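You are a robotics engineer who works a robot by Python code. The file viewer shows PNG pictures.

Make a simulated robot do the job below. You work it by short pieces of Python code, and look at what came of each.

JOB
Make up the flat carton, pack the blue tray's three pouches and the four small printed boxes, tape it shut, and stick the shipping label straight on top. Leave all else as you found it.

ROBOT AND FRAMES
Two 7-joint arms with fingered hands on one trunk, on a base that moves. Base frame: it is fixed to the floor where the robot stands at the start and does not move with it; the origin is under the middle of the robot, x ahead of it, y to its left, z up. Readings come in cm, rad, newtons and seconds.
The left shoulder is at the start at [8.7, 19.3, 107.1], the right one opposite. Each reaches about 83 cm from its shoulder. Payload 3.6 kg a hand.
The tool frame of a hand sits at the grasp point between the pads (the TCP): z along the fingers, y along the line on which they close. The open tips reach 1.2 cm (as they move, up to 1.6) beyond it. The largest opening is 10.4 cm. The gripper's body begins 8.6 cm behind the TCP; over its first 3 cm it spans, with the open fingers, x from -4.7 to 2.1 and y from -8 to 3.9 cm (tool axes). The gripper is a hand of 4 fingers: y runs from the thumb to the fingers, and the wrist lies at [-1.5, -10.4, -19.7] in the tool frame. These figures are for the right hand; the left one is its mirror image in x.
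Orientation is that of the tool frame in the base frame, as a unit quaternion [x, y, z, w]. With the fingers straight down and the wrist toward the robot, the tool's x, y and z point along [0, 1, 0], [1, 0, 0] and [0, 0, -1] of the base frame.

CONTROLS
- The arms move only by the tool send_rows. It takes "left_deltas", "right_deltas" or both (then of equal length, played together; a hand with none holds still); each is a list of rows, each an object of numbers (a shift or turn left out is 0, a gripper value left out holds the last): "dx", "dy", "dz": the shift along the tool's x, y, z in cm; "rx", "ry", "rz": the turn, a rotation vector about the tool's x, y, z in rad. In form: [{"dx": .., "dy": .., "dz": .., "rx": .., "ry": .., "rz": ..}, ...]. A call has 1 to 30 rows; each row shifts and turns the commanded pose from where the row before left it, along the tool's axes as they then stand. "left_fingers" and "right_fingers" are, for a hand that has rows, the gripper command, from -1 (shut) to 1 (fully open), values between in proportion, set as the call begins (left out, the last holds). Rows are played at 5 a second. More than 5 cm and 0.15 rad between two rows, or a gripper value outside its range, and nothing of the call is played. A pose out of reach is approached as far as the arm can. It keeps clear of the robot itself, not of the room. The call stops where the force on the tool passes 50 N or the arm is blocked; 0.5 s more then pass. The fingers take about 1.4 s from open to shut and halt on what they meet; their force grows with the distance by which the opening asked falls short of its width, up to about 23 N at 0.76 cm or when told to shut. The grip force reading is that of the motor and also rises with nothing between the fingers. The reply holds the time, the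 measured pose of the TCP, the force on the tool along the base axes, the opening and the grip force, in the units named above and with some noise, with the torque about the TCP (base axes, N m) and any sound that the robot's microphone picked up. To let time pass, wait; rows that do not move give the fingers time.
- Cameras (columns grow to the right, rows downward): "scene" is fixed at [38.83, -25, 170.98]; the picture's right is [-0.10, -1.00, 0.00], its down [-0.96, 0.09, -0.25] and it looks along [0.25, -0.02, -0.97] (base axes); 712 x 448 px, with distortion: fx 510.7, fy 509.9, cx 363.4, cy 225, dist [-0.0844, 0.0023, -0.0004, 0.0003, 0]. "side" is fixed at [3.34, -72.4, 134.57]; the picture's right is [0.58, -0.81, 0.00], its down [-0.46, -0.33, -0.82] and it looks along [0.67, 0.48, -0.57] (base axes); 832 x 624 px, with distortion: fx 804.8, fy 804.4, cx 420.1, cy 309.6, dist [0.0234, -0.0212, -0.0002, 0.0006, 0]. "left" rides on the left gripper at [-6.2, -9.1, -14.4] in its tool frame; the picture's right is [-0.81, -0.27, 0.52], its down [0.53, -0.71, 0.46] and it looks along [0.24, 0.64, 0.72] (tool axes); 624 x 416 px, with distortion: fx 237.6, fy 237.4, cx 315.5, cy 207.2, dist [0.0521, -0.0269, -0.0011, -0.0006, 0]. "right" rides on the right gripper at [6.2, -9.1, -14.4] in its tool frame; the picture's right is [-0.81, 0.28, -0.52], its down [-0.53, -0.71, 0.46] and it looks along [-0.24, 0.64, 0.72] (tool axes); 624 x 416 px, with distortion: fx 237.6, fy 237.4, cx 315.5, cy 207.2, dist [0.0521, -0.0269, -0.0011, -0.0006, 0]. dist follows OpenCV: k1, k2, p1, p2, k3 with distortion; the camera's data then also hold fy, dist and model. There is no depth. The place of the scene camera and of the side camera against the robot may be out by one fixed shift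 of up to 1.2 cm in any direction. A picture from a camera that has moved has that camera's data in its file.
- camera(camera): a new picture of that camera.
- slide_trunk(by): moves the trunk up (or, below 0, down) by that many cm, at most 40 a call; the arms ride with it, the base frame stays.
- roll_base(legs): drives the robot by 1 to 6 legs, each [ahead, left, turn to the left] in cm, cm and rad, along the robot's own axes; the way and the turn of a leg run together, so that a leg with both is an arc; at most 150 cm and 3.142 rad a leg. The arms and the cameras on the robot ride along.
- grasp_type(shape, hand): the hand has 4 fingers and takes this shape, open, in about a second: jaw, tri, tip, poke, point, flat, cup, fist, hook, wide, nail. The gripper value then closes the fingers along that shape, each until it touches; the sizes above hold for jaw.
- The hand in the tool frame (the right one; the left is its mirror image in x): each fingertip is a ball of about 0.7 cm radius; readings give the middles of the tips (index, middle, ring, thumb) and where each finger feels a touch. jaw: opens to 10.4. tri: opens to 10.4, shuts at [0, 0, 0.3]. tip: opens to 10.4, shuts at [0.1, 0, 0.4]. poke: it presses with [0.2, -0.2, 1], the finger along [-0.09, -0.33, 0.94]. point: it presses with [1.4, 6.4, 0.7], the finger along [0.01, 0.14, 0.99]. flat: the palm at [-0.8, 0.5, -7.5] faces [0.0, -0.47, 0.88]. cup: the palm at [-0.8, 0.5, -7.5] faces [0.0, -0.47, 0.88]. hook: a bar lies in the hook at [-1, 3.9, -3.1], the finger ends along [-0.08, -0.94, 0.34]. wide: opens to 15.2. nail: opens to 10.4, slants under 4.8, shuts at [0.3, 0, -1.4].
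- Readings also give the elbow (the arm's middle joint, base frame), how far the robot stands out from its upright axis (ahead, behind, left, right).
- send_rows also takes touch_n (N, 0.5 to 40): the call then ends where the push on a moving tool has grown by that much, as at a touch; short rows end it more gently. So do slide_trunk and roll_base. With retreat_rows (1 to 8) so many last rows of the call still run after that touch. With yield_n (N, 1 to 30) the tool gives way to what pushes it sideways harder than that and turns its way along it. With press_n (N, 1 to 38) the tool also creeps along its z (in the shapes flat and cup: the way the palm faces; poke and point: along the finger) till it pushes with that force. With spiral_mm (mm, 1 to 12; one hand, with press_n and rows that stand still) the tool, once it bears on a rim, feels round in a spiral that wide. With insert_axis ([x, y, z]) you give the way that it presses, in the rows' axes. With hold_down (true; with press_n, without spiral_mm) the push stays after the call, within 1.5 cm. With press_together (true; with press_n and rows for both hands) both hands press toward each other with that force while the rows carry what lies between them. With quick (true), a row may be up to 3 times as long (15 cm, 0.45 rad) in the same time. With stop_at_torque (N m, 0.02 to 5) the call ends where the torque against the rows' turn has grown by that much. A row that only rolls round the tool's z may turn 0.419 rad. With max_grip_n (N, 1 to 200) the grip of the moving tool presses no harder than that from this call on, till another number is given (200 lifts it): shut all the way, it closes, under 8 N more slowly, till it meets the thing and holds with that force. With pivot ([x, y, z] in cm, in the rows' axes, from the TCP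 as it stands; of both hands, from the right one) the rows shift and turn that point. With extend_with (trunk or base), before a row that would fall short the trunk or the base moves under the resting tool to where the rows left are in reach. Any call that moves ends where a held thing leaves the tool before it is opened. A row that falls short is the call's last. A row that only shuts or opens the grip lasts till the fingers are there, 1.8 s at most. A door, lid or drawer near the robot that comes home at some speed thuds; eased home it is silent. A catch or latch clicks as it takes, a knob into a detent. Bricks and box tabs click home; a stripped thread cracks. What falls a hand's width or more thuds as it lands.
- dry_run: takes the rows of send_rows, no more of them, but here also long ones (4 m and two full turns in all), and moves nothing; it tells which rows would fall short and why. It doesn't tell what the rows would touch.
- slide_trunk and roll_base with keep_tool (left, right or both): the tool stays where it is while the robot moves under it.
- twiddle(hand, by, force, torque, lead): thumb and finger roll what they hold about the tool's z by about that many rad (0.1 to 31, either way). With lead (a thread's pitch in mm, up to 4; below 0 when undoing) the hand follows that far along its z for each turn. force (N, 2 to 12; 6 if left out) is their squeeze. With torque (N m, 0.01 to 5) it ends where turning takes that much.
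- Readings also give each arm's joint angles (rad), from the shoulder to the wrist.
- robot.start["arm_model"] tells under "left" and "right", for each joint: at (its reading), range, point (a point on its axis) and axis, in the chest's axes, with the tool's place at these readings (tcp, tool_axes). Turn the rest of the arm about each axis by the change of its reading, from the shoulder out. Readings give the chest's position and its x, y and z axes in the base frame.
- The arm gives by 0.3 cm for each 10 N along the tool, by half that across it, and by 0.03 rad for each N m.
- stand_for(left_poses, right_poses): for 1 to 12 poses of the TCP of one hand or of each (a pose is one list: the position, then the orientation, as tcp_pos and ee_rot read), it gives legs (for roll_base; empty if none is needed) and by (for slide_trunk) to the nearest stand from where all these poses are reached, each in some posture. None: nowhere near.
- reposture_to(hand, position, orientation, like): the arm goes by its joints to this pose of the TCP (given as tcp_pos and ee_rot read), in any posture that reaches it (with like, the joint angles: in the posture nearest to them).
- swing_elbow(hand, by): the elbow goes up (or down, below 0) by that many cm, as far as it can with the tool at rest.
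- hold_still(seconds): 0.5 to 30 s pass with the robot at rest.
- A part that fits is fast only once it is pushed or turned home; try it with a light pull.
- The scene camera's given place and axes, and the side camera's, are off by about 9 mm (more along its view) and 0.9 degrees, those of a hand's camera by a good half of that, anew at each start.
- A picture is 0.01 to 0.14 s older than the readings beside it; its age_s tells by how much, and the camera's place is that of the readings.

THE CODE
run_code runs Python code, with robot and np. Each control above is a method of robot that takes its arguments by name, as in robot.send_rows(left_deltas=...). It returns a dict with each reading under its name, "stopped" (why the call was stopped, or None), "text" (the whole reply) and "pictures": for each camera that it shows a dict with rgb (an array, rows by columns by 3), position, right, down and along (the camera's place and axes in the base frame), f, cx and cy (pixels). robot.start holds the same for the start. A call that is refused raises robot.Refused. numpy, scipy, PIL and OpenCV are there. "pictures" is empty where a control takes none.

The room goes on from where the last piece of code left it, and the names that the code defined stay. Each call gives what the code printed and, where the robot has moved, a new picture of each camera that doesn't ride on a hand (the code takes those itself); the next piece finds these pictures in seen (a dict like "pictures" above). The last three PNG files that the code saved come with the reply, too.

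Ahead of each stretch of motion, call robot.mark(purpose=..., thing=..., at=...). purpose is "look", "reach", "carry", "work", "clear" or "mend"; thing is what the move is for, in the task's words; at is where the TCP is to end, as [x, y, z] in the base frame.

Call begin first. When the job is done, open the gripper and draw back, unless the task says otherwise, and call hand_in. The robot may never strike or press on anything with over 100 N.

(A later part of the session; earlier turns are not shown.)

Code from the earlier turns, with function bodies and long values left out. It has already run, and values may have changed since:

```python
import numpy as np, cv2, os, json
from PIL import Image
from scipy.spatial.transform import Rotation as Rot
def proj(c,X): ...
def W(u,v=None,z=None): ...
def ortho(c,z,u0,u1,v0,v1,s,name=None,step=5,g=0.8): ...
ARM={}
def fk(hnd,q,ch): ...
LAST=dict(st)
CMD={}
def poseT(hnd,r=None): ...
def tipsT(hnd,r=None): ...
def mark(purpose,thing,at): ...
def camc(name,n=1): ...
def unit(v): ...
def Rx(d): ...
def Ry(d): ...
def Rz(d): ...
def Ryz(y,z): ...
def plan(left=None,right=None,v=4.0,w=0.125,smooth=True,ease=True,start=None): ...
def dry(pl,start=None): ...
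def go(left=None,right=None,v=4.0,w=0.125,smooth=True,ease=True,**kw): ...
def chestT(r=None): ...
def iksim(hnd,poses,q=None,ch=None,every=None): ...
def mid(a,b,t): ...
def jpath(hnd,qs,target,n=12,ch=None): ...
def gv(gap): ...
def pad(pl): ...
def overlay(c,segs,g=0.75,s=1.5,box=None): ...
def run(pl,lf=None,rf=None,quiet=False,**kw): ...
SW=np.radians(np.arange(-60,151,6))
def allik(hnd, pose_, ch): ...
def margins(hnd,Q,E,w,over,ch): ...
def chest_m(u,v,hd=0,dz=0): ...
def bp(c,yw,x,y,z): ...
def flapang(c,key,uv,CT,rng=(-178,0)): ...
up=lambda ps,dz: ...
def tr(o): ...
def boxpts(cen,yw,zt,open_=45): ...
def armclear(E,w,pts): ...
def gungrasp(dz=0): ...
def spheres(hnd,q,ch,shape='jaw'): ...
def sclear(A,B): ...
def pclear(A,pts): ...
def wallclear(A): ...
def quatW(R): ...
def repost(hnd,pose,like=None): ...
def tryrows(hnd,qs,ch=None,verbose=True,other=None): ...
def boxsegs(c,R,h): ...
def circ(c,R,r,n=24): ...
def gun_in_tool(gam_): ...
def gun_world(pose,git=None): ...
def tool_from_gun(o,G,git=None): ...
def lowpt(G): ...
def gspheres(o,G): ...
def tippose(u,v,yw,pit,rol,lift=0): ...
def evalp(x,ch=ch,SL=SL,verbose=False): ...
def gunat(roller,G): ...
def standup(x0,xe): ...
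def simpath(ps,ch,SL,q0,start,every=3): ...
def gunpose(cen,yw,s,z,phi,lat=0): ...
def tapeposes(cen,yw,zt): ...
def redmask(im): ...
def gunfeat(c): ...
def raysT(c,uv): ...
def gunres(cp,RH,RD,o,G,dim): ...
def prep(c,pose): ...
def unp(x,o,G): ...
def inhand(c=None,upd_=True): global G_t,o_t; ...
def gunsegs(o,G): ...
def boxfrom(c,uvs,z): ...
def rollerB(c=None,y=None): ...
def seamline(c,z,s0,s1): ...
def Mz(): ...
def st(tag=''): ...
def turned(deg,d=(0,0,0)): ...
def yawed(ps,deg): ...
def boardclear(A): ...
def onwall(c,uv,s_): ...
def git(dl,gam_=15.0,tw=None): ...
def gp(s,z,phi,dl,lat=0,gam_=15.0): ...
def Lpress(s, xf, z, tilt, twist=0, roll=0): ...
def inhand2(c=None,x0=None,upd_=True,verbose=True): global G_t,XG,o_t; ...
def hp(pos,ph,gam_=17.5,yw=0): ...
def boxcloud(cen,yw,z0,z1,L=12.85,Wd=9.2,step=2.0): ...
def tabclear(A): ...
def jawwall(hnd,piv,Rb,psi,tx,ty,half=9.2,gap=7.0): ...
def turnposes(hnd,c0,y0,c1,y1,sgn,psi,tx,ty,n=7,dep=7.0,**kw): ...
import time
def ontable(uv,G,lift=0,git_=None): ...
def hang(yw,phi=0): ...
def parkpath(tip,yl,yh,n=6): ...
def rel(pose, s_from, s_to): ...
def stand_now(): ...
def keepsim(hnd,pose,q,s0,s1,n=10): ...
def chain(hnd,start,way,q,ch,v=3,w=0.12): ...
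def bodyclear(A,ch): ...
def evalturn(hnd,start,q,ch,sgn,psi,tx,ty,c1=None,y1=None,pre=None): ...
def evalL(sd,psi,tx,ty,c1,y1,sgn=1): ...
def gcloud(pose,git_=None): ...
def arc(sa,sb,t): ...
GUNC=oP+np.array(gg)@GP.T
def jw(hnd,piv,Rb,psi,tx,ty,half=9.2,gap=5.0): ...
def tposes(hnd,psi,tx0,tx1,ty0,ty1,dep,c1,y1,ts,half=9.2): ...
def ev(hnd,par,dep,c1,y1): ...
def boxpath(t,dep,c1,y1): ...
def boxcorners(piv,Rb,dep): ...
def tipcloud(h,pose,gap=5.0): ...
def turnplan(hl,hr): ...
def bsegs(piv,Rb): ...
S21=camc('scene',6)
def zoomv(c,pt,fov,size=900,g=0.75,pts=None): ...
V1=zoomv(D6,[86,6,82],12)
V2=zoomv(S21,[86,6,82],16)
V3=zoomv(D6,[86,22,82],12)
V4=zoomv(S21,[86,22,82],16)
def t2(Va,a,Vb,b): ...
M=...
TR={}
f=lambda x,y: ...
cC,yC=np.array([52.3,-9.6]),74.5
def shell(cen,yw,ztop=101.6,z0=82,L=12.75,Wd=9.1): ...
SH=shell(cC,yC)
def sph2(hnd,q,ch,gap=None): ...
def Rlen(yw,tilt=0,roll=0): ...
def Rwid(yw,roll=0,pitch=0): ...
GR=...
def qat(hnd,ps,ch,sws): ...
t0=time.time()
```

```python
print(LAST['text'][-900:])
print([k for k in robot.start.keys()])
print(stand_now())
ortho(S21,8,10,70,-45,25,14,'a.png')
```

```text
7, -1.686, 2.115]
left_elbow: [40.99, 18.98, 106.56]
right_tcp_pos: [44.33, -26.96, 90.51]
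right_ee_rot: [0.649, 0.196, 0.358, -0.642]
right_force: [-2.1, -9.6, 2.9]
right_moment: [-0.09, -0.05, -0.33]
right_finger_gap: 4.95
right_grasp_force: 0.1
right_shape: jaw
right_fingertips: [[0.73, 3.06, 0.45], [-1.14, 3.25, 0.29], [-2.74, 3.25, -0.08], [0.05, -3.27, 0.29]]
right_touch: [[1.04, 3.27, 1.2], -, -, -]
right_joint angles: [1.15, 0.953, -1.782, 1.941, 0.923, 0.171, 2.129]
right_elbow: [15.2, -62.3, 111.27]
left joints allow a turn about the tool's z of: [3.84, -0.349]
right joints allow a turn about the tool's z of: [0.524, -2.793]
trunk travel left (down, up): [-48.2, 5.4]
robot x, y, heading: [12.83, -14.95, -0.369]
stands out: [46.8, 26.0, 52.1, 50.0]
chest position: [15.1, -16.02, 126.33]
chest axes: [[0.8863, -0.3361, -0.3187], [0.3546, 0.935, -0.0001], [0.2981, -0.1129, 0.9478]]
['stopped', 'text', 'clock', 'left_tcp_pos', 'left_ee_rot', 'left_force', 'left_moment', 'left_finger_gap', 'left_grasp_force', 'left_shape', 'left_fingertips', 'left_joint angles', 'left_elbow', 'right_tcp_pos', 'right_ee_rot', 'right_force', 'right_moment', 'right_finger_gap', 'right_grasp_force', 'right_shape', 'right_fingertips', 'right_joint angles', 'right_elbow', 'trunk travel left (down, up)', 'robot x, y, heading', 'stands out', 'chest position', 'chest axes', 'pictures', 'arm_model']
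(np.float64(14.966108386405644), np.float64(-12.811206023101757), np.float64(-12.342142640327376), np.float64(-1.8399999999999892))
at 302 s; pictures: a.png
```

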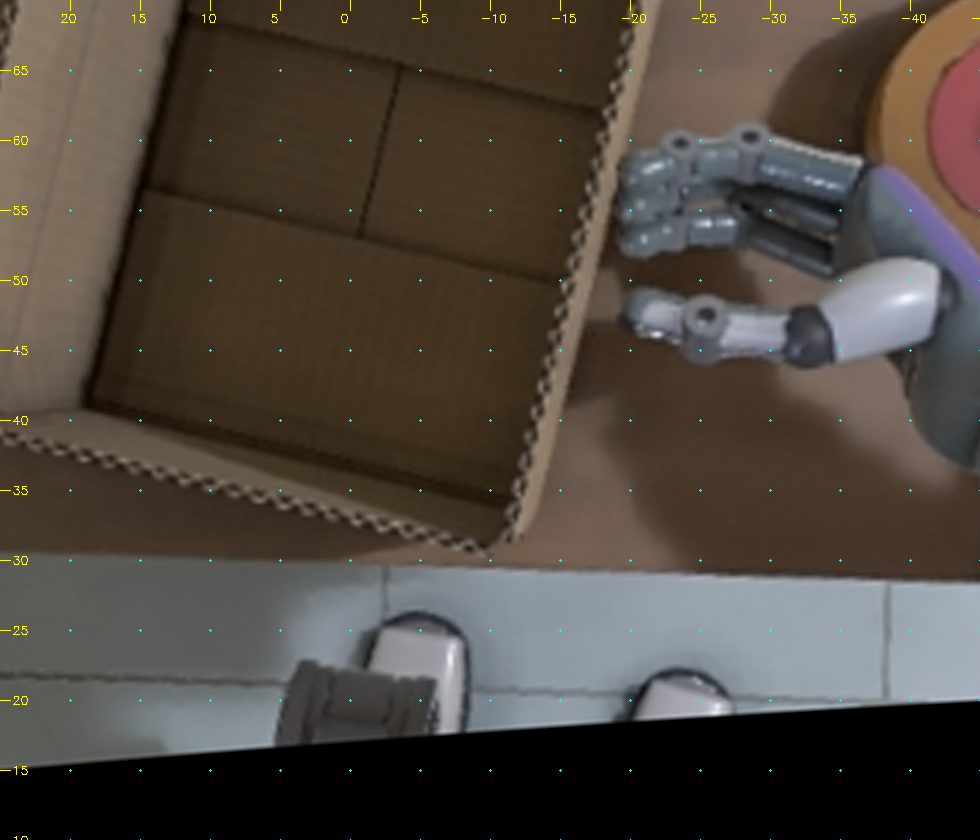

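```python
ITEM={'red':(79.8,2.07,3.6,7.6,-3.8),'yellow':(80.0,9.26,4.4,7.5,-2.6),'orange':(80.3,17.1,4.6,7.7,-3.8),'cream':(80.45,25.0,4.9,8.25,-3.1)}
def gW(k,pitch=15): u,v,w_,l_,yw=ITEM[k]; return (np.array([u-0.7,v,81.55]),Rwid(yw,0,pitch))
def pW(x,s,z=83.9,roll=22,pitch=15): return (bp(cC,yC,x,s,z),Rz(yC-90)@Rx(roll)@Rwid(0,0,pitch))
def cyc(g,p,zc=107.5):
    return [up(g,7),g],[up(g,7),(np.r_[g[0][:2]*0.8+p[0][:2]*0.2,zc-6],mid(g[1],p[1],0.25)),(np.r_[g[0][:2]*0.35+p[0][:2]*0.65,zc],mid(g[1],p[1],0.7)),(np.r_[p[0][:2],zc-8],p[1]),p]
def simcyc(q,ch,g,p,gap,start=None):
    a,b=cyc(g,p); fw=plan(left=b,start={'left':g},v=4,w=0.14)['left']
    if start is not None:
        bk=fw[::-1]; o=iksim('left',plan(left=[(np.r_[start[0][:2],100],start[1]),b[2],b[1],b[0],g],start={'left':start},v=5,w=0.2)['left'],q,ch); q=o[-1][0]
    o0=iksim('left',[g],q,ch); o=o0+iksim('left',fw,o0[-1][0],ch); S=[sph2('left',x[0],ch,gap) for x in o]; rg=ARM['left']['rng']; Q=np.array([x[0] for x in o]); m=np.minimum(Q-rg[:,0],rg[:,1]-Q)
    return o[-1][0],'err %.1f m %.2f j%d arm %.1f hand %.1f wall %.1f elb g %s p %s q %s'%(max(x[1] for x in o),m.min(),m.min(0).argmin()+1,min(pclear(A[:10],SH) for A in S),min(pclear(A[10:],SH) for A in S),min(wallclear(A) for A in S),o[0][2].round(0),o[-1][2].round(0),o[-1][0].round(1))
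gP=lambda v,pitch=22:(np.array([83.0,v,81.0]),Rwid(-2.5,0,pitch))
SEQ=[(gW('orange'),pW(2.5,-6),5.8),(gW('yellow'),pW(2.5,2),5.6),(gW('red'),pW(-3,-6),5),((np.array([80.5,24.6,82.0]),Rlen(-3.1,-3)),(bp(cC,yC,0,2,86),Rlen(-15.5,22)),9.4),(gP(16),pW(0,1.5,87.5,20,22),13),(gP(14),pW(0,1.5,88.5,20,22),13)]
for sd in [(17,-9,-20,-6),(17,-11,-20,-3)]:
  for sw in (85,105):
    ch=chest_m(*sd); q=qat('left',SEQ[0][0],ch,[sw])[0][0]; st_=None; print(sd,sw)
    for g,p,gap in SEQ:
        q,txt=simcyc(q,ch,g,p,gap,st_); st_=p; print('   ',txt)
```

```text
(17, -9, -20, -6) 85
    err 0.0 m 0.22 j4 arm 0.0 hand 0.6 wall -1.4 elb g [ 50.  28. 111.] p [ 53.  23. 110.] q [ 1.3  0.9 -1.4  2.1  1.  -1.2 -0.4]
    err 3.2 m 0.00 j4 arm -0.0 hand -1.1 wall -0.9 elb g [ 50.  27. 111.] p [ 51.  25. 110.] q [ 1.3  1.  -1.5  2.4  0.8 -1.2 -0.2]
    err 0.0 m 0.28 j4 arm -1.3 hand -0.9 wall 3.3 elb g [ 51.  25. 110.] p [ 55.  18. 109.] q [ 1.4  0.8 -1.5  2.1  0.9 -1.2 -0.2]
    err 0.0 m 0.01 j4 arm 1.6 hand 0.9 wall -4.4 elb g [ 45.  33. 116.] p [ 55.  21. 112.] q [ 1.5  0.9 -1.7  2.4  0.8 -1.5  1.6]
    err 6.3 m 0.00 j4 arm 2.9 hand -1.4 wall -2.7 elb g [ 51.  27. 112.] p [ 54.  23. 113.] q [ 1.6  1.  -1.8  2.5  0.7 -1.2  0. ]
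    err 6.3 m 0.00 j4 arm 3.9 hand -1.6 wall -2.2 elb g [ 51.  26. 113.] p [ 55.  23. 115.] q [ 1.7  0.9 -1.8  2.5  0.7 -1.2  0.1]
(17, -9, -20, -6) 105
    err 0.0 m 0.22 j4 arm 0.9 hand 0.6 wall -1.6 elb g [ 51.  28. 114.] p [ 56.  22. 116.] q [ 1.7  0.9 -1.9  2.1  1.  -0.9 -0.2]
    err 3.6 m 0.00 j4 arm 0.9 hand -1.1 wall -1.1 elb g [ 52.  27. 115.] p [ 55.  23. 116.] q [ 1.7  0.9 -2.   2.4  0.7 -1.   0.1]
    err 0.0 m 0.28 j4 arm 1.7 hand -0.9 wall 2.9 elb g [ 53.  25. 114.] p [ 59.  15. 118.] q [ 1.9  0.7 -2.   2.1  1.  -0.9  0. ]
    err 0.0 m 0.01 j4 arm 4.0 hand 0.9 wall -4.4 elb g [ 47.  32. 119.] p [ 58.  18. 120.] q [ 2.   0.8 -2.1  2.4  0.9 -1.2  1.9]
    err 6.5 m 0.00 j4 arm 3.5 hand -1.4 wall -2.7 elb g [ 52.  26. 113.] p [ 55.  22. 116.] q [ 1.7  0.9 -1.9  2.5  0.7 -1.1  0.1]
    err 6.4 m 0.00 j4 arm 4.4 hand -1.6 wall -2.2 elb g [ 52.  26. 113.] p [ 56.  22. 117.] q [ 1.8  0.9 -1.9  2.5  0.7 -1.1  0.1]
(17, -11, -20, -3) 85
    err 0.0 m 0.23 j4 arm 0.5 hand 0.6 wall 0.1 elb g [ 51.  23. 113.] p [ 51.  22. 113.] q [ 1.3  1.  -1.5  2.1  0.9 -1.1 -0.4]
    err 3.3 m 0.00 j4 arm 0.4 hand -1.1 wall 0.2 elb g [ 50.  24. 113.] p [ 50.  25. 113.] q [ 1.2  1.  -1.6  2.3  0.7 -1.1 -0.2]
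    err 0.0 m 0.27 j4 arm -0.2 hand -0.9 wall 4.4 elb g [ 51.  22. 112.] p [ 54.  17. 112.] q [ 1.4  0.8 -1.6  2.   0.9 -1.1 -0.3]
    err 0.4 m 0.00 j4 arm 1.9 hand 0.9 wall -2.7 elb g [ 46.  30. 118.] p [ 52.  21. 113.] q [ 1.3  0.9 -1.6  2.3  0.7 -1.4  1.6]
    err 6.6 m 0.00 j4 arm 3.3 hand -1.4 wall -1.4 elb g [ 52.  21. 112.] p [ 52.  23. 115.] q [ 1.4  1.  -1.7  2.4  0.6 -1.1 -0.1]
    err 6.3 m 0.00 j4 arm 4.4 hand -1.6 wall -1.0 elb g [ 52.  22. 113.] p [ 52.  23. 116.] q [ 1.5  1.  -1.8  2.5  0.6 -1.1 -0. ]
(17, -11, -20, -3) 105
    err 0.0 m 0.19 j7 arm 0.7 hand 0.6 wall -0.0 elb g [ 51.  23. 115.] p [ 53.  22. 115.] q [ 1.4  1.  -1.6  2.1 -2.2  1.   2.8]
    err 3.3 m 0.00 j4 arm -0.1 hand -1.1 wall 0.1 elb g [ 50.  24. 113.] p [ 46.  25. 109.] q [ 0.9  1.  -1.2  2.3 -2.4  1.2  2.8]
    err 0.0 m 0.22 j7 arm -3.3 hand -0.9 wall 6.7 elb g [ 49.  20. 107.] p [ 48.  17. 104.] q [ 0.9  0.7 -1.   2.  -2.4  1.4  2.6]
    err 46.9 m 0.00 j4 arm -5.6 hand -0.7 wall 5.6 elb g [42. 17. 99.] p [25.  4. 93.] q [ 0.2 -0.1 -0.1  2.4 -2.9  1.9  3. ]
    err 5.5 m 0.00 j4 arm -0.4 hand -1.4 wall 2.4 elb g [ 51.  19. 108.] p [ 42.  24. 104.] q [ 0.6  0.9 -0.8  2.4 -2.5  1.4  2.6]
    err 5.2 m 0.00 j4 arm 0.3 hand -1.6 wall 1.3 elb g [ 50.  19. 108.] p [ 43.  24. 104.] q [ 0.6  0.9 -0.8  2.5 -2.5  1.4  2.6]
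at 302 s; pictures: none, as the robot has not moved
```

```python
def itemcorners(k,g,p):
    u,v,w_,l_,yw=ITEM[k]; C=np.array([u,v,81.35])+np.array([[a*l_/2,b*w_/2,c*1.15] for a in(-1,1) for b in(-1,1) for c in(-1,1)])@Rz(yw).T
    return p[0]+(C-g[0])@g[1]@p[1].T
def settle(k,g,p,zf):
    C=itemcorners(k,g,p); return up(p,zf-C[:,2].min())
ch=chestT()
gC=(np.array([80.5,24.6,82.0]),Rlen(-3.1,-3))
for sw in (92,105):
  for pit,rol in[(0,20),(-8,20)]:
    SEQ=[('orange',gW('orange',18),pW(2.0,-6.5,84,rol,pit),5.8),('yellow',gW('yellow',18),pW(2.0,2,84,rol,pit),5.6),('red',gW('red',18),pW(-2,-6.5,84,rol,pit),5),('cream',gC,(bp(cC,yC,0,1,86),Rlen(-15.5,26-pit/2)),9.4)]
    q=qat('left',SEQ[0][1],ch,[sw])[0][0]; st_=None; print(sw,pit,rol,q.round(2))
    for k,g,p,gap in SEQ:
        p=settle(k,g,p,82.0); q,txt=simcyc(q,ch,g,p,gap,st_); st_=p; print('   ',k,'z %.1f'%p[0][2],txt)
```

```text
92 0 20 [ 1.38  0.66 -1.4   0.2   2.4  -1.24 -2.33]
    orange z 85.3 err 2.4 m 0.00 j4 arm 2.3 hand 1.0 wall 3.8 elb g [ 49.  17. 113.] p [ 51.  17. 119.] q [ 1.7  0.7 -1.9  1.7  1.5 -0.9 -0.7]
    yellow z 85.2 err 0.0 m 0.28 j4 arm 2.2 hand 1.3 wall 3.3 elb g [ 49.  17. 113.] p [ 50.  21. 120.] q [ 1.7  0.8 -2.   2.   1.3 -0.9 -0.4]
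    red z 85.1 err 0.0 m 0.59 j3 arm 2.6 hand 0.3 wall 7.7 elb g [ 49.  17. 113.] p [ 53.  14. 121.] q [ 1.7  0.6 -2.   1.7  1.5 -0.8 -0.6]
    cream z 85.5 err 0.0 m 0.22 j4 arm 4.7 hand 0.8 wall 0.2 elb g [ 46.  25. 118.] p [ 52.  16. 124.] q [ 1.9  0.7 -2.2  2.1  1.  -1.   1.6]
92 -8 20 [ 1.38  0.66 -1.4   0.2   2.4  -1.24 -2.33]
    orange z 85.8 err 2.4 m 0.00 j4 arm 1.5 hand -0.9 wall 4.3 elb g [ 49.  17. 113.] p [ 52.  16. 119.] q [ 1.7  0.7 -1.9  1.6  1.7 -1.  -0.7]
    yellow z 85.7 err 0.0 m 0.39 j4 arm 2.2 hand 1.8 wall 4.1 elb g [ 49.  17. 113.] p [ 50.  20. 121.] q [ 1.7  0.8 -2.   1.9  1.5 -0.9 -0.5]
    red z 85.6 err 0.0 m 0.60 j5 arm 1.3 hand -0.9 wall 8.2 elb g [ 49.  17. 113.] p [ 53.  13. 120.] q [ 1.7  0.5 -1.9  1.6  1.7 -0.9 -0.6]
    cream z 85.7 err 0.0 m 0.28 j4 arm 5.0 hand 0.9 wall 0.5 elb g [ 46.  25. 118.] p [ 53.  16. 124.] q [ 1.9  0.6 -2.2  2.   1.1 -1.   1.5]
105 0 20 [ 1.41  0.66 -1.63  0.2   2.62 -1.23 -2.35]
    orange z 85.3 err 2.4 m 0.00 j4 arm 2.3 hand 1.0 wall 3.9 elb g [ 49.  17. 113.] p [ 52.  16. 122.] q [ 1.8  0.7 -2.1  1.7  1.6 -0.8 -0.7]
    yellow z 85.2 err 0.0 m 0.28 j4 arm 2.2 hand 1.3 wall 3.5 elb g [ 49.  17. 114.] p [ 51.  20. 123.] q [ 1.9  0.8 -2.2  2.   1.3 -0.7 -0.3]
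    red z 85.1 err 0.0 m 0.41 j3 arm 2.6 hand 0.3 wall 7.9 elb g [ 50.  17. 114.] p [ 54.  12. 123.] q [ 1.9  0.5 -2.2  1.7  1.7 -0.7 -0.6]
    cream z 85.5 err 0.0 m 0.22 j4 arm 4.7 hand 0.8 wall 0.2 elb g [ 46.  25. 118.] p [ 52.  16. 124.] q [ 1.9  0.7 -2.2  2.1  1.  -1.   1.6]
105 -8 20 [ 1.41  0.66 -1.63  0.2   2.62 -1.23 -2.35]
    orange z 85.8 err 2.4 m 0.00 j4 arm 1.5 hand -0.9 wall 4.3 elb g [ 49.  17. 113.] p [ 53.  15. 122.] q [ 1.8  0.6 -2.   1.6  1.8 -0.9 -0.7]
    yellow z 85.7 err 0.0 m 0.35 j5 arm 2.2 hand 1.8 wall 4.3 elb g [ 49.  17. 114.] p [ 51.  19. 123.] q [ 1.9  0.7 -2.2  1.9  1.6 -0.8 -0.5]
    red z 85.6 err 0.0 m 0.47 j3 arm 1.3 hand -0.9 wall 8.4 elb g [ 50.  17. 114.] p [ 54.  11. 123.] q [ 1.8  0.5 -2.1  1.6  1.9 -0.8 -0.7]
    cream z 85.7 err 0.0 m 0.28 j4 arm 5.0 hand 0.9 wall 0.5 elb g [ 46.  25. 118.] p [ 53.  16. 124.] q [ 1.9  0.6 -2.2  2.   1.1 -1.   1.5]
at 302 s; pictures: none, as the robot has not moved
```

```python
def cyc(g,p,zc=107.5):
    return [up(g,7),g],[up(g,6),(np.r_[g[0][:2]+[-2,-5]*np.array([1,1 if g[0][1]>8 else 0.3]),zc-8],mid(g[1],p[1],0.25)),(np.r_[g[0][:2]*0.3+p[0][:2]*0.7+[1,-2],zc],mid(g[1],p[1],0.7)),(np.r_[p[0][:2],zc-8],p[1]),p]
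for sd in [(17,-12,-16,-4),(17.5,-14,-19,-5),(17,-12,-12,-7)]:
    ch=chest_m(*sd); print(sd,(ch[0]+ch[1]@ARM['left']['pt'][1]).round(1))
    SEQ=[('red',gW('red',18),pW(2,-6.5,84,20,0),5),('yellow',gW('yellow',18),pW(2.0,1,84,20,-3),5.6),('orange',gW('orange',18),pW(-1.5,-6,84,20,0),5.8),('cream',gC,(bp(cC,yC,0,0,86),Rlen(-15.5,28)),9.4),(None,gP(16,25),pW(0.5,0,89.5,18,0),13),(None,gP(11,20),pW(0.5,0,90,18,0),13)]
    q=qat('left',SEQ[0][1],ch,[95])[0][0]; st_=None; print(q.round(2))
    for k,g,p,gap in SEQ:
        if k: p=settle(k,g,p,82.0)
        q,txt=simcyc(q,ch,g,p,gap,st_); st_=p; print('   ',k,'z %.1f'%p[0][2],txt)
```

```text
(17, -12, -16, -4) [ 26.8   5.  123.5]
[ 1.41  0.93 -1.53  1.12 -0.93  0.72  1.4 ]
    red z 85.1 err 0.0 m 0.33 j7 arm 2.1 hand 1.0 wall 5.9 elb g [ 51.  22. 114.] p [ 55.  19. 119.] q [ 1.8  0.8 -1.9  1.9 -1.7  0.9  2.6]
    yellow z 85.4 err 0.0 m 0.14 j7 arm 2.3 hand 1.5 wall 4.2 elb g [ 50.  24. 114.] p [ 53.  21. 119.] q [ 1.8  0.9 -2.   2.1 -1.8  0.9  2.9]
    orange z 85.3 err 0.0 m 0.23 j7 arm 3.0 hand 0.9 wall 2.7 elb g [ 50.  24. 114.] p [ 56.  16. 120.] q [ 1.8  0.7 -2.   1.9 -1.7  0.9  2.8]
    cream z 85.6 err 58.6 m 0.00 j4 arm -5.8 hand -0.9 wall 5.6 elb g [ 41.  20. 100.] p [30.  3. 92.] q [ 0.4 -0.  -0.2  2.2 -2.9  2.   3. ]
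    None z 89.5 err 0.0 m 0.16 j7 arm 2.1 hand 0.2 wall 5.1 elb g [ 50.  20. 108.] p [ 47.  21. 106.] q [ 1.   0.8 -0.9  2.2 -2.   1.5  2.7]
    None z 90.0 err 0.0 m 0.15 j7 arm 2.6 hand 0.2 wall 7.1 elb g [ 50.  18. 108.] p [ 47.  22. 107.] q [ 1.   0.8 -0.9  2.2 -2.   1.5  2.7]
(17.5, -14, -19, -5) [ 28.4   2.4 122.5]
[ 1.37  1.08 -1.47  1.22 -0.93  0.72  1.4 ]
    red z 85.1 err 0.0 m 0.33 j7 arm 2.1 hand 1.0 wall 6.3 elb g [ 51.  22. 114.] p [ 54.  19. 117.] q [ 1.7  1.  -1.8  2.  -1.7  1.   2.6]
    yellow z 85.4 err 0.0 m 0.13 j4 arm 2.3 hand 1.5 wall 4.8 elb g [ 50.  24. 115.] p [ 52.  22. 117.] q [ 1.6  1.1 -1.8  2.2 -1.9  1.   2.8]
    orange z 85.3 err 0.0 m 0.21 j7 arm 2.3 hand 0.9 wall 3.3 elb g [ 50.  23. 114.] p [ 56.  17. 117.] q [ 1.7  0.9 -1.8  2.  -1.8  1.   2.8]
    cream z 85.6 err 90.1 m 0.00 j2 arm -6.2 hand -0.9 wall 3.1 elb g [ 42.  28. 112.] p [30.  1. 91.] q [ 0.3 -0.  -0.1  2.3 -2.9  2.   3. ]
    None z 89.5 err 0.0 m 0.13 j4 arm 2.3 hand 0.2 wall 5.3 elb g [ 49.  20. 107.] p [ 47.  22. 107.] q [ 0.9  1.  -0.8  2.3 -1.9  1.5  2.7]
    None z 90.0 err 0.0 m 0.13 j4 arm 2.9 hand 0.2 wall 7.4 elb g [ 50.  19. 107.] p [ 48.  22. 107.] q [ 0.9  1.  -0.8  2.3 -1.9  1.5  2.7]
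(17, -12, -12, -7) [ 26.3   5.5 120.4]
[ 1.58  0.9  -1.61  1.18 -0.96  0.73  1.49]
    red z 85.1 err 0.0 m 0.35 j7 arm 2.1 hand 1.0 wall 5.8 elb g [ 51.  23. 112.] p [ 55.  19. 119.] q [ 1.9  0.7 -2.   1.9 -1.6  0.9  2.6]
    yellow z 85.4 err 0.0 m 0.13 j7 arm 2.3 hand 1.5 wall 4.0 elb g [ 49.  25. 113.] p [ 54.  21. 120.] q [ 2.   0.8 -2.1  2.2 -1.7  0.9  2.9]
    orange z 85.3 err 0.0 m 0.24 j7 arm 3.0 hand 0.9 wall 2.6 elb g [ 50.  25. 113.] p [ 56.  14. 123.] q [ 2.1  0.6 -2.2  1.9 -1.5  0.7  2.8]
    cream z 85.6 err 80.7 m 0.00 j2 arm -6.0 hand -0.5 wall 5.6 elb g [41. 21. 98.] p [32.  2. 90.] q [ 0.5 -0.1 -0.3  2.3 -2.9  2.   3. ]
    None z 89.5 err 0.0 m 0.12 j7 arm 2.1 hand 0.2 wall 4.5 elb g [ 49.  22. 106.] p [ 49.  22. 106.] q [ 1.2  0.8 -1.1  2.2 -1.9  1.5  2.8]
    None z 90.0 err 0.0 m 0.11 j7 arm 2.7 hand 0.2 wall 7.0 elb g [ 50.  21. 106.] p [ 49.  22. 107.] q [ 1.3  0.8 -1.1  2.2 -1.9  1.5  2.8]
at 302 s; pictures: none, as the robot has not moved
```

```python
def qat(hnd,ps,ch,sws,b=0):
    Q,E,w,ov=allik(hnd,ps,ch); m=margins(hnd,Q,E,w,ov,ch); out=[]
    for sw in sws:
        i=np.argmin(np.abs(np.degrees(SW)-sw)); out.append((Q[i,b],m[i,b],b))
    return out
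def swivel(hnd,pose,elb,ch):
    Q,E,w,ov=allik(hnd,pose,ch); return round(float(np.degrees(SW[np.argmin(np.linalg.norm(E-elb,axis=1))])))
sdK=(17.3,-12,-16.5,-1.8); chK=chest_m(*sdK); s0=stand_now(); ch0=chestT()
qL=np.array(LAST['left_joint angles']); qR=np.array(LAST['right_joint angles'])
l0=poseT('left'); r0=poseT('right'); nL=Rz(yC)@[1,0,0]
g1=gW('red',18); preL=rel(up(g1,9),sdK,s0)
wl=[(l0[0]+nL*3+[0,0,1],l0[1]),(l0[0]+nL*6+[3,0,5],mid(l0[1],preL[1],0.3)),((l0[0]+preL[0])/2+[1,6,6],mid(l0[1],preL[1],0.65)),preL]
RDY=(np.array([45,-31,103.]),Rz(25)@Ryz([1,0,0],[0,0,-1])@Rx(-10))
wr=[(r0[0]-nL*3+[0,0,1],r0[1]),(np.array([46,-27,97.]),mid(r0[1],RDY[1],0.4)),RDY]
print('angles',np.degrees(Rot.from_matrix(l0[1].T@preL[1]).magnitude()),np.degrees(Rot.from_matrix(r0[1].T@RDY[1]).magnitude()))
A=chain('left',l0,wl,qL,ch0,3.5,0.13); B=chain('right',r0,wr,qR,ch0,3,0.11)
for h,X in(('left',A),('right',B)):
    S=[sph2(h,q,ch0) for q in X['Q']]; print(h,len(S),'err %.1f m %.2f q6 %.2f'%(X['err'],X['m'],X['q6']),X['q'].round(2),'elb',X['o'][-1][2].round(0),'sw',swivel(h,X['end'],X['o'][-1][2],ch0)); print('  carton',np.round([pclear(x,SH) for x in S],1),'wall %.1f tab %.1f gun %.1f'%(min(wallclear(x) for x in S),min(tabclear(x) for x in S),min(pclear(x,GUNC) for x in S)))
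SEQ=[('red',gW('red',18),pW(2,-6.5,84,20,0),5),('yellow',gW('yellow',18),pW(2.0,1,84,20,-3),5.6),('orange',gW('orange',18),pW(-1.5,-6,84,20,0),5.8),('cream',gC,(bp(cC,yC,0,0,86),Rlen(-15.5,28)),9.4),(None,gP(16,28),pW(0.5,0,89.5,18,0),13)]
for q in (A['q'],qat('left',g1,chK,[80])[0][0],qat('left',g1,chK,[95])[0][0]):
    st_=None; print(q.round(2))
    for k,g,p,gap in SEQ:
        if k: p=settle(k,g,p,82.0)
        q,txt=simcyc(q,chK,g,p,gap,st_); st_=p; print('   ',k,'z %.1f'%p[0][2],txt)
```

```text
angles 126.11115652379284 115.21692910602914
left 19 err 76.5 m 0.00 q6 0.22 [ 2.9   1.29 -2.57  2.46  2.86  0.55  3.  ] elb [ 37.  32. 133.] sw 114
  carton [ 2.4  3.8  4.2  4.7  5.2  5.7  6.2  6.7  7.4  8.   8.5  8.9  9.6 10.   8.   6.7 22.4 18.3 21.1] wall -2.1 tab 4.7 gun 30.3
right 21 err 12.1 m 0.00 q6 0.01 [ 2.24  1.29 -2.22  2.51  0.59 -0.84  1.13] elb [ 20. -64. 128.] sw 96
  carton [ 1.7  3.5  4.   4.5  5.1  5.7  6.2  6.8  7.3  7.6  7.9  8.1  8.4  8.6  8.9  9.4 10.6 12.  13.4 15.  15.7] wall 57.9 tab 5.0 gun 1.4
[ 2.9   1.29 -2.57  2.46  2.86  0.55  3.  ]
    red z 85.1 err 98.5 m 0.00 j1 arm -4.3 hand -1.5 wall 0.8 elb g [ 56.  16. 122.] p [34. -9. 99.] q [ 0.6 -0.4  0.4  1.8  2.9  2.   1.2]
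    yellow z 85.4 err 17.2 m 0.00 j2 arm 5.5 hand -2.8 wall 12.2 elb g [ 57.   4. 117.] p [ 51. -13. 133.] q [ 2.2 -0.4  2.6  2.1  1.9  0.9  0.1]
    orange z 85.3 err 20.5 m 0.00 j2 arm 5.2 hand -2.6 wall 4.3 elb g [ 55.  13. 114.] p [ 51. -13. 133.] q [ 2.2 -0.4  2.6  1.9  1.8  0.8  0.3]
    cream z 85.6 err 26.7 m 0.00 j2 arm 7.8 hand 2.6 wall 5.6 elb g [ 57.   7. 118.] p [ 50. -13. 135.] q [ 2.3 -0.4  2.6  2.3  2.4  0.6  1.3]
    None z 89.5 err 19.1 m 0.00 j2 arm 9.6 hand -2.3 wall 5.4 elb g [ 54.  13. 113.] p [ 50. -13. 137.] q [ 2.4 -0.4  2.6  2.2  1.9  0.9  0.1]
[ 1.1   0.84 -1.06  1.03  1.9  -0.85 -1.7 ]
    red z 85.1 err 0.0 m 0.48 j4 arm 1.8 hand 1.0 wall 6.4 elb g [ 49.  21. 111.] p [ 52.  20. 114.] q [ 1.3  0.8 -1.4  1.8  1.3 -1.1 -0.6]
    yellow z 85.4 err 0.0 m 0.23 j4 arm 2.0 hand 1.5 wall 4.4 elb g [ 49.  23. 112.] p [ 50.  23. 114.] q [ 1.3  0.9 -1.5  2.1  1.2 -1.1 -0.4]
    orange z 85.3 err 0.0 m 0.47 j4 arm 1.3 hand 0.9 wall 3.0 elb g [ 50.  21. 113.] p [ 53.  17. 114.] q [ 1.4  0.7 -1.5  1.8  1.3 -1.1 -0.5]
    cream z 85.6 err 0.0 m 0.18 j4 arm 1.9 hand 0.9 wall -0.4 elb g [ 45.  29. 117.] p [ 52.  20. 114.] q [ 1.3  0.8 -1.6  2.1  0.9 -1.4  1.4]
    None z 89.5 err 0.0 m 0.23 j4 arm 5.7 hand 0.2 wall 2.5 elb g [ 50.  20. 112.] p [ 51.  22. 117.] q [ 1.4  0.9 -1.6  2.2  1.3 -1.1 -0.3]
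[ 1.32  0.89 -1.51  1.03  2.24 -0.71 -1.81]
    red z 85.1 err 0.0 m 0.48 j4 arm 2.1 hand 1.0 wall 6.1 elb g [ 51.  21. 115.] p [ 55.  18. 120.] q [ 1.7  0.8 -1.9  1.8  1.4 -0.9 -0.5]
    yellow z 85.4 err 0.0 m 0.23 j4 arm 2.3 hand 1.5 wall 4.1 elb g [ 50.  23. 115.] p [ 54.  20. 121.] q [ 1.7  0.9 -2.   2.1  1.3 -0.8 -0.3]
    orange z 85.3 err 0.0 m 0.34 j5 arm 3.0 hand 0.9 wall 2.9 elb g [ 51.  21. 114.] p [ 55.  16. 120.] q [ 1.7  0.7 -1.9  1.8  1.4 -0.9 -0.4]
    cream z 85.6 err 0.0 m 0.18 j4 arm 4.1 hand 0.9 wall -0.2 elb g [ 47.  28. 120.] p [ 55.  17. 121.] q [ 1.7  0.8 -2.1  2.1  1.  -1.1  1.6]
    None z 89.5 err 0.0 m 0.23 j4 arm 6.2 hand 0.2 wall 2.4 elb g [ 51.  20. 112.] p [ 53.  22. 121.] q [ 1.7  0.9 -1.8  2.2  1.3 -1.  -0.3]
at 302 s; pictures: none, as the robot has not moved
```

```python
gC=(np.array([80.45,24.65,82.0]),Rlen(-3.1,-3)); preC=up(gC,6)
preL=rel(preC,sdK,s0); print(preL[0])
for sw in (10,30):
    qT=qat('left',preL,ch0,[sw])[0][0]; print(qT.round(2))
    l1=(l0[0]+nL*3.5+[0,0,1.5],l0[1]); q1=iksim('left',[l1],qL,ch0)[-1][0]
    CMD['left']=l1; ps=jpath('left',[q1,qT],preL,n=10); CMD['left']=l0
    A=chain('left',l0,[l1]+ps,qL,ch0,3.5,0.135); S=[sph2('left',q,ch0) for q in A['Q']]
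    print(len(S),'err %.1f m %.2f q6 %.2f'%(A['err'],A['m'],A['q6']),A['q'].round(2),'elb',A['o'][-1][2].round(0),'sw',swivel('left',A['end'],A['o'][-1][2],ch0)); print('  carton',np.round([pclear(x,SH) for x in S],1),'wall',np.round([wallclear(x) for x in S],1),'tab %.1f'%min(tabclear(x) for x in S)); print(np.round([p_[0] for p_ in A['pl'][::3]],0).tolist())
```

```text
[75.29 28.32 87.96]
[ 0.62  0.59  0.39  1.32  0.59 -1.16 -0.27]
26 err 0.0 m 0.25 q6 0.61 [ 0.77  1.23 -0.69  1.32  1.1  -0.61  0.33] elb [ 36.  32. 116.] sw 78
  carton [ 2.2  4.2  4.1  4.1  4.2  4.5  4.9  5.4  5.9  6.5  6.9  7.4  8.1  9.  10.  11.2 12.7 14.3 16.1 18.1 19.4 19.8 20.5 21.2 21.8 21.9] wall [ 5.8  4.7  4.9  5.2  5.4  5.6  5.7  5.7  5.6  5.5  5.4  5.2  5.   4.8  4.5  4.2  3.9  3.5  3.1  2.7  2.2  1.8  1.2  0.7  0.2 -0. ] tab 2.6
[[58.0, 3.0, 90.0], [60.0, 4.0, 90.0], [62.0, 4.0, 89.0], [64.0, 4.0, 88.0], [66.0, 6.0, 88.0], [69.0, 9.0, 87.0], [72.0, 13.0, 87.0], [74.0, 19.0, 87.0], [75.0, 27.0, 88.0]]
[ 0.55  0.77  0.18  1.32  0.75 -1.03 -0.09]
26 err 0.0 m 0.25 q6 0.61 [ 0.78  1.24 -0.7   1.32  1.11 -0.61  0.33] elb [ 36.  32. 116.] sw 78
  carton [ 2.2  4.2  4.3  4.6  4.9  5.4  6.1  6.8  7.6  8.   8.6  9.3 10.1 11.1 12.2 13.4 14.8 16.4 18.1 20.  20.2 20.5 21.  21.5 21.9 22. ] wall [ 5.8  4.6  4.7  4.8  4.8  4.8  4.8  4.8  4.7  4.6  4.5  4.3  4.1  3.8  3.6  3.3  3.   2.7  2.3  2.   1.6  1.3  0.9  0.5  0.1 -0.1] tab 0.7
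[[58.0, 3.0, 90.0], [60.0, 5.0, 89.0], [61.0, 5.0, 88.0], [63.0, 6.0, 87.0], [65.0, 9.0, 86.0], [68.0, 12.0, 85.0], [70.0, 16.0, 85.0], [73.0, 21.0, 86.0], [75.0, 27.0, 88.0]]
at 302 s; pictures: none, as the robot has not moved
```

```python
def cyc(g,p,zc=107.5):
    dv=np.clip(g[0][1]-6,1.5,11)
    return [up(g,7),g],[up(g,4),(np.r_[g[0][:2]+[-1,-dv],zc-12],mid(g[1],p[1],0.2)),(np.r_[g[0][:2]*0.35+p[0][:2]*0.65+[2,-4 if g[0][1]>12 else -1],zc],mid(g[1],p[1],0.7)),(np.r_[p[0][:2],zc-8],p[1]),p]
preC=up(gC,5); qT=qat('left',preC,ch0,[20])[0][0]
l1=(l0[0]+nL*3.5+[0,0,1.5],l0[1]); q1=iksim('left',[l1],qL,ch0)[-1][0]
CMD['left']=l1; ps=jpath('left',[q1,qT],preC,n=10); CMD['left']=l0
ps=[(p_+[0,0,4.5*np.sin(np.pi*t)],R_) for (p_,R_),t in zip(ps,np.linspace(0.1,1,10))]
A=chain('left',l0,[l1]+ps,qL,ch0,3.5,0.135); S=[sph2('left',q,ch0,9.5) for q in A['Q']]
print(len(S),'err %.1f m %.2f q6 %.2f'%(A['err'],A['m'],A['q6']),A['q'].round(2),'elb',A['o'][-1][2].round(0),'sw',swivel('left',A['end'],A['o'][-1][2],ch0)); print('  carton',np.round([pclear(x,SH) for x in S],1),'wall',np.round([wallclear(x) for x in S],1),'low',np.round([(x[:,2]-x[:,3]).min() for x in S],0)); print(np.round([p_[0] for p_ in A['pl'][::3]],0).tolist())
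for pp in [(bp(cC,yC,0,0,86),Rlen(-15.5,28)),(bp(cC,yC,2.5,-5,86),Rlen(-15.5,24)),(bp(cC,yC,3,-4.5,86),Rlen(-15.5,20))]:
    p=settle('cream',gC,pp,82.0); print(p[0].round(1),simcyc(A['q'],ch0,gC,p,9.4)[1])
wr=[(r0[0]-nL*3+[0,0,1.2],r0[1]),(r0[0]-nL*6+[0,0,7],r0[1])]
B=chain('right',r0,wr,qR,ch0,3,0.11); S=[sph2('right',q,ch0) for q in B['Q']]; print(B['err'],B['m'],B['q'].round(2),[round(pclear(x,SH),1) for x in S],[round(pclear(x,GUNC),1) for x in S])
```

```text
26 err 0.0 m 0.25 q6 0.67 [ 0.99  1.03 -0.76  1.08  1.13 -0.67  0.1 ] elb [ 41.  27. 113.] sw 66
  carton [ 1.4  3.3  3.5  3.8  4.2  4.8  5.5  6.3  7.2  7.5  7.8  8.3  8.8  9.6 10.5 11.5 12.7 14.1 15.7 17.5 18.2 18.2 18.3 18.3 18.4 18.5] wall [5.8 4.6 4.7 4.8 4.8 4.9 4.8 4.7 4.6 4.6 4.5 4.5 4.4 4.4 4.4 4.4 4.4 4.4 4.4 4.3 4.3 4.2 4.  3.8 3.6 3.4] low [84. 85. 85. 85. 84. 84. 84. 84. 85. 85. 85. 85. 84. 84. 84. 84. 84. 84. 84. 85. 85. 85. 86. 86. 86. 86.]
[[58.0, 3.0, 90.0], [60.0, 4.0, 91.0], [63.0, 4.0, 91.0], [65.0, 5.0, 92.0], [68.0, 7.0, 91.0], [71.0, 10.0, 90.0], [75.0, 13.0, 89.0], [78.0, 18.0, 88.0], [80.0, 24.0, 87.0]]
[52.3 -9.6 85.7] err 0.0 m 0.24 j6 arm 1.2 hand 0.9 wall 3.9 elb g [ 42.  25. 111.] p [ 47.  20. 112.] q [ 1.3  0.8 -1.5  2.   0.9 -1.4  1.2]
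[57.8 -8.5 85.5] err 0.0 m 0.26 j6 arm 1.0 hand -0.1 wall 3.9 elb g [ 42.  25. 111.] p [ 46.  20. 111.] q [ 1.2  0.8 -1.3  1.9  0.9 -1.4  1. ]
[57.4 -7.9 85.3] err 0.0 m 0.28 j6 arm 0.8 hand 0.5 wall 3.8 elb g [ 42.  25. 111.] p [ 45.  21. 110.] q [ 1.1  0.8 -1.3  2.   0.8 -1.4  1.1]
5.0218902298615914e-14 0.380856807643438 [ 1.58  1.19 -2.12  2.13  0.74  0.25  2.43] [np.float64(1.6), np.float64(3.7), np.float64(4.9), np.float64(5.9), np.float64(6.2)] [np.float64(1.4), np.float64(1.8), np.float64(3.8), np.float64(6.0), np.float64(6.8)]
at 302 s; pictures: none, as the robot has not moved
```

```python
preC=up(gC,5.5)
CMD['left']=l1; ps=jpath('left',[q1,qT],preC,n=10); CMD['left']=l0; CMD['right']=r0
ps=[(p_+[0,0,5.5*np.sin(np.pi*t)],R_) for (p_,R_),t in zip(ps,np.linspace(0.1,1,10))]
pl=pad({'left':plan(left=[l1]+ps,v=3.5,w=0.135)['left'],'right':plan(right=wr,v=2.0)['right']}); print(len(pl['left']))
d=dry(pl); assert 'every row is in reach' in d['text']
mark('reach','small printed box (cream)',preC[0])
r=run(pl)
cl=camc('left',3); csn=camc('scene',3)
def isegs(k): u,v,w_,l_,yw=ITEM[k]; return boxsegs(np.array([u,v,81.4]),Rz(yw),np.array([l_/2,w_/2,1.15]))
sg=sum([isegs(k) for k in ITEM],[])
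Image.fromarray(overlay(cl,sg,s=2.5)).save('a.png')
```

```text
26
every row is in reach
  off right [-0.08  0.49  0.1 ] 0.011
t 307.2 
L p [80.33 24.2  87.52] y [ 1.   -0.05  0.06] z [ 0.06 -0.01 -1.  ] F [-0.1 -0.2  0. ] M [ 0.   -0.02  0.  ] gap 4.97 0.1 elb [ 41.  27. 113.] q [ 0.95  1.03 -0.68  1.12  1.1  -0.7   0.12] touch 
R p [ 46.25 -25.15  97.61] y [ 0.72  0.02 -0.69] z [0.05 1.   0.08] F [-0.3 -0.5  0. ] M [-0.02  0.01 -0.04] gap 5.1 0.0 elb [ 22. -63. 119.] q [ 1.58  1.18 -2.12  2.14  0.74  0.24  2.43] touch
at 307 s; pictures: scene, side, a.png
```

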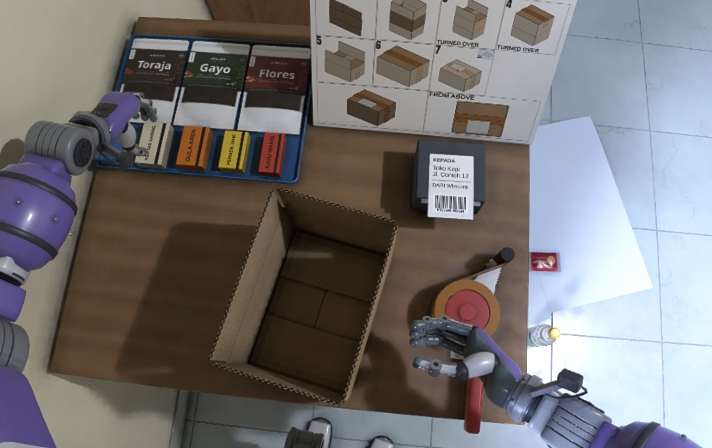

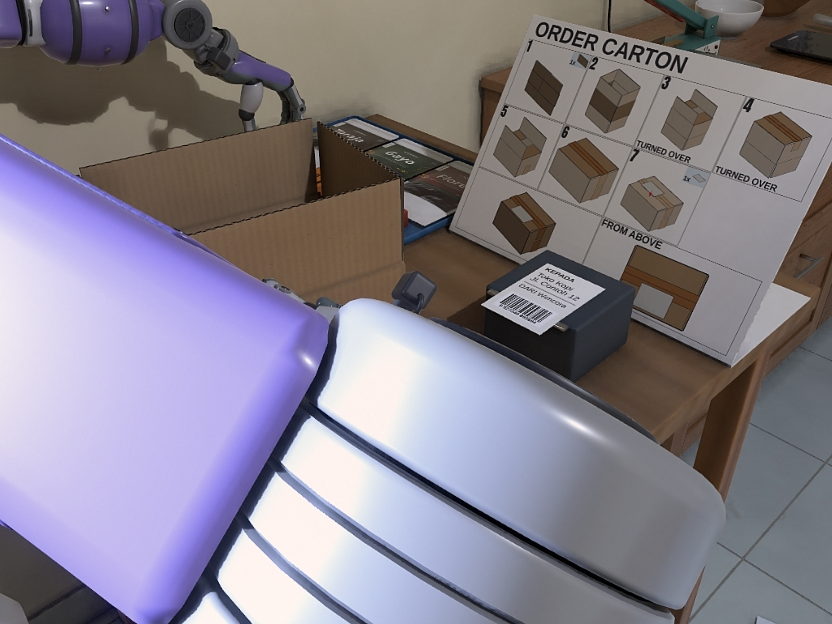

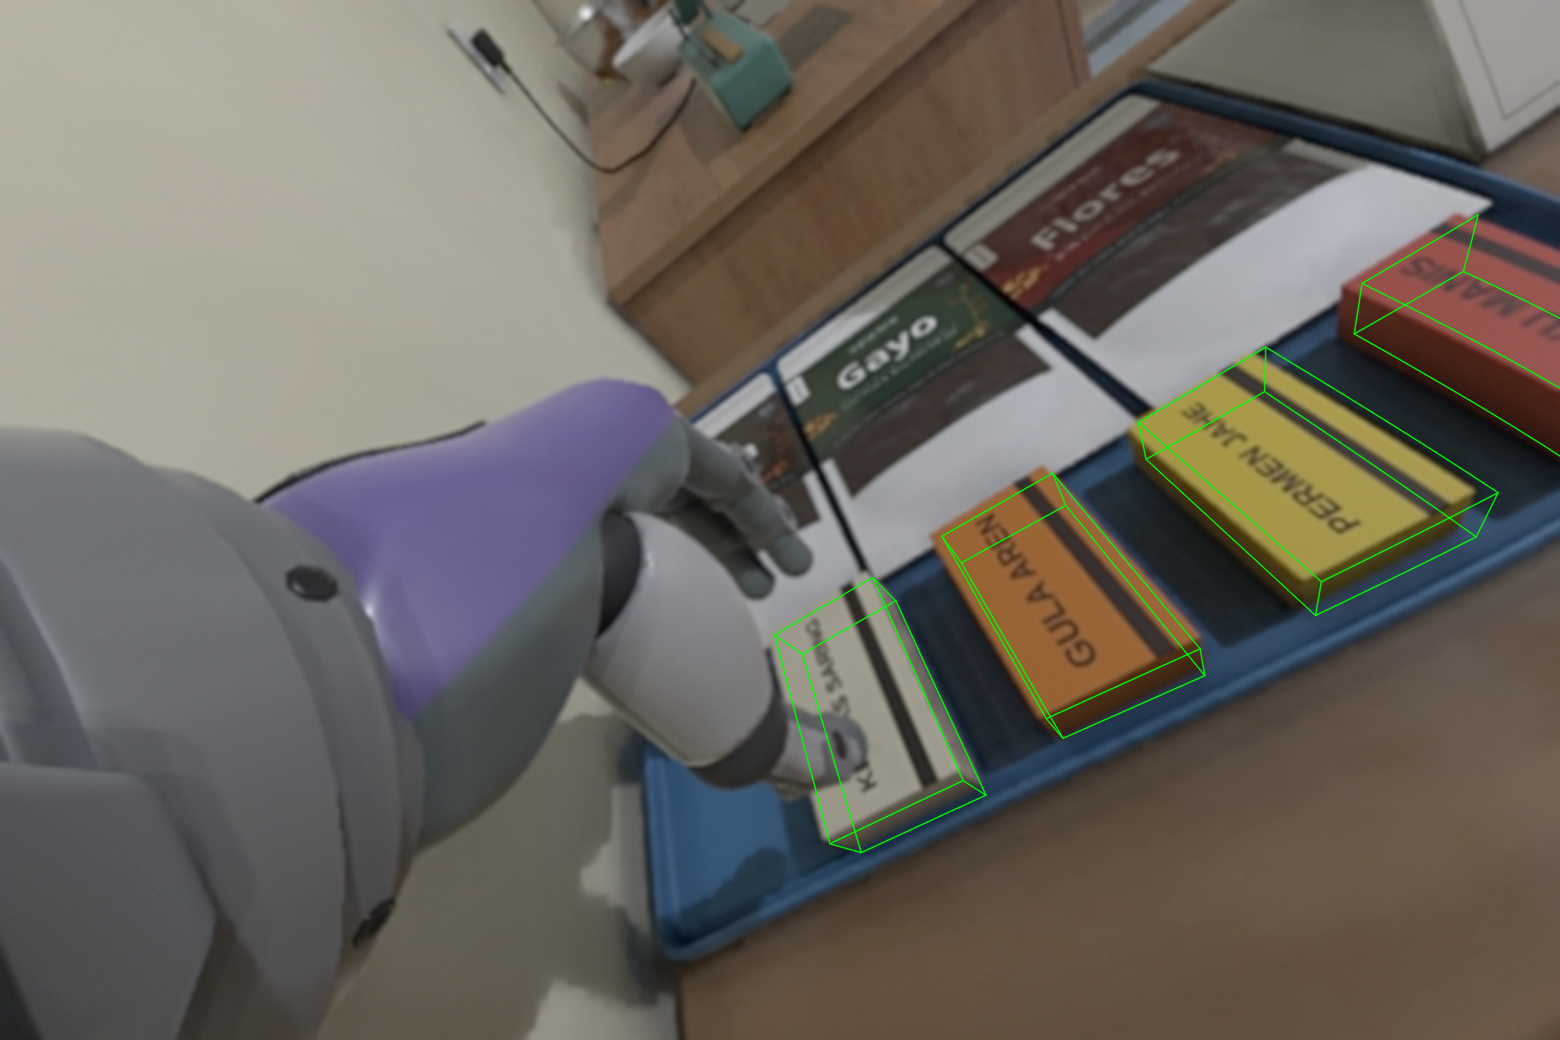

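```python
CMD['left']=poseT('left'); CMD['right']=poseT('right')
gC=(np.array([80.55,24.8,82.1]),Rlen(-3.1,-1))
mark('reach','small printed box (cream)',gC[0])
r=go(left=[up(gC,2.5),gC],v=1.0,lf=gv(9.8),touch_n=2.5)
print(tipsT('left').round(2))
if r['stopped']: CMD['left']=poseT('left')
Image.fromarray(overlay(camc('left',2),isegs('cream'),s=2.5,box=(200,130,500,416))).save('a.png')
```

```text
t 310.0 
L p [80.51 24.92 82.2 ] y [ 1.   -0.05  0.01] z [ 0.01  0.   -1.  ] F [ 0.  -0.1 -0.2] M [ 0.02 -0.01  0.  ] gap 9.42 0.0 elb [ 42.  24. 110.] q [ 0.99  0.89 -0.69  0.87  1.16 -0.65 -0.08] touch 
[[86.13 24.04 81.81]
 [86.17 25.74 81.9 ]
 [86.21 27.3  82.14]
 [74.75 25.23 82.01]]
at 310 s; pictures: scene, side, a.png
```

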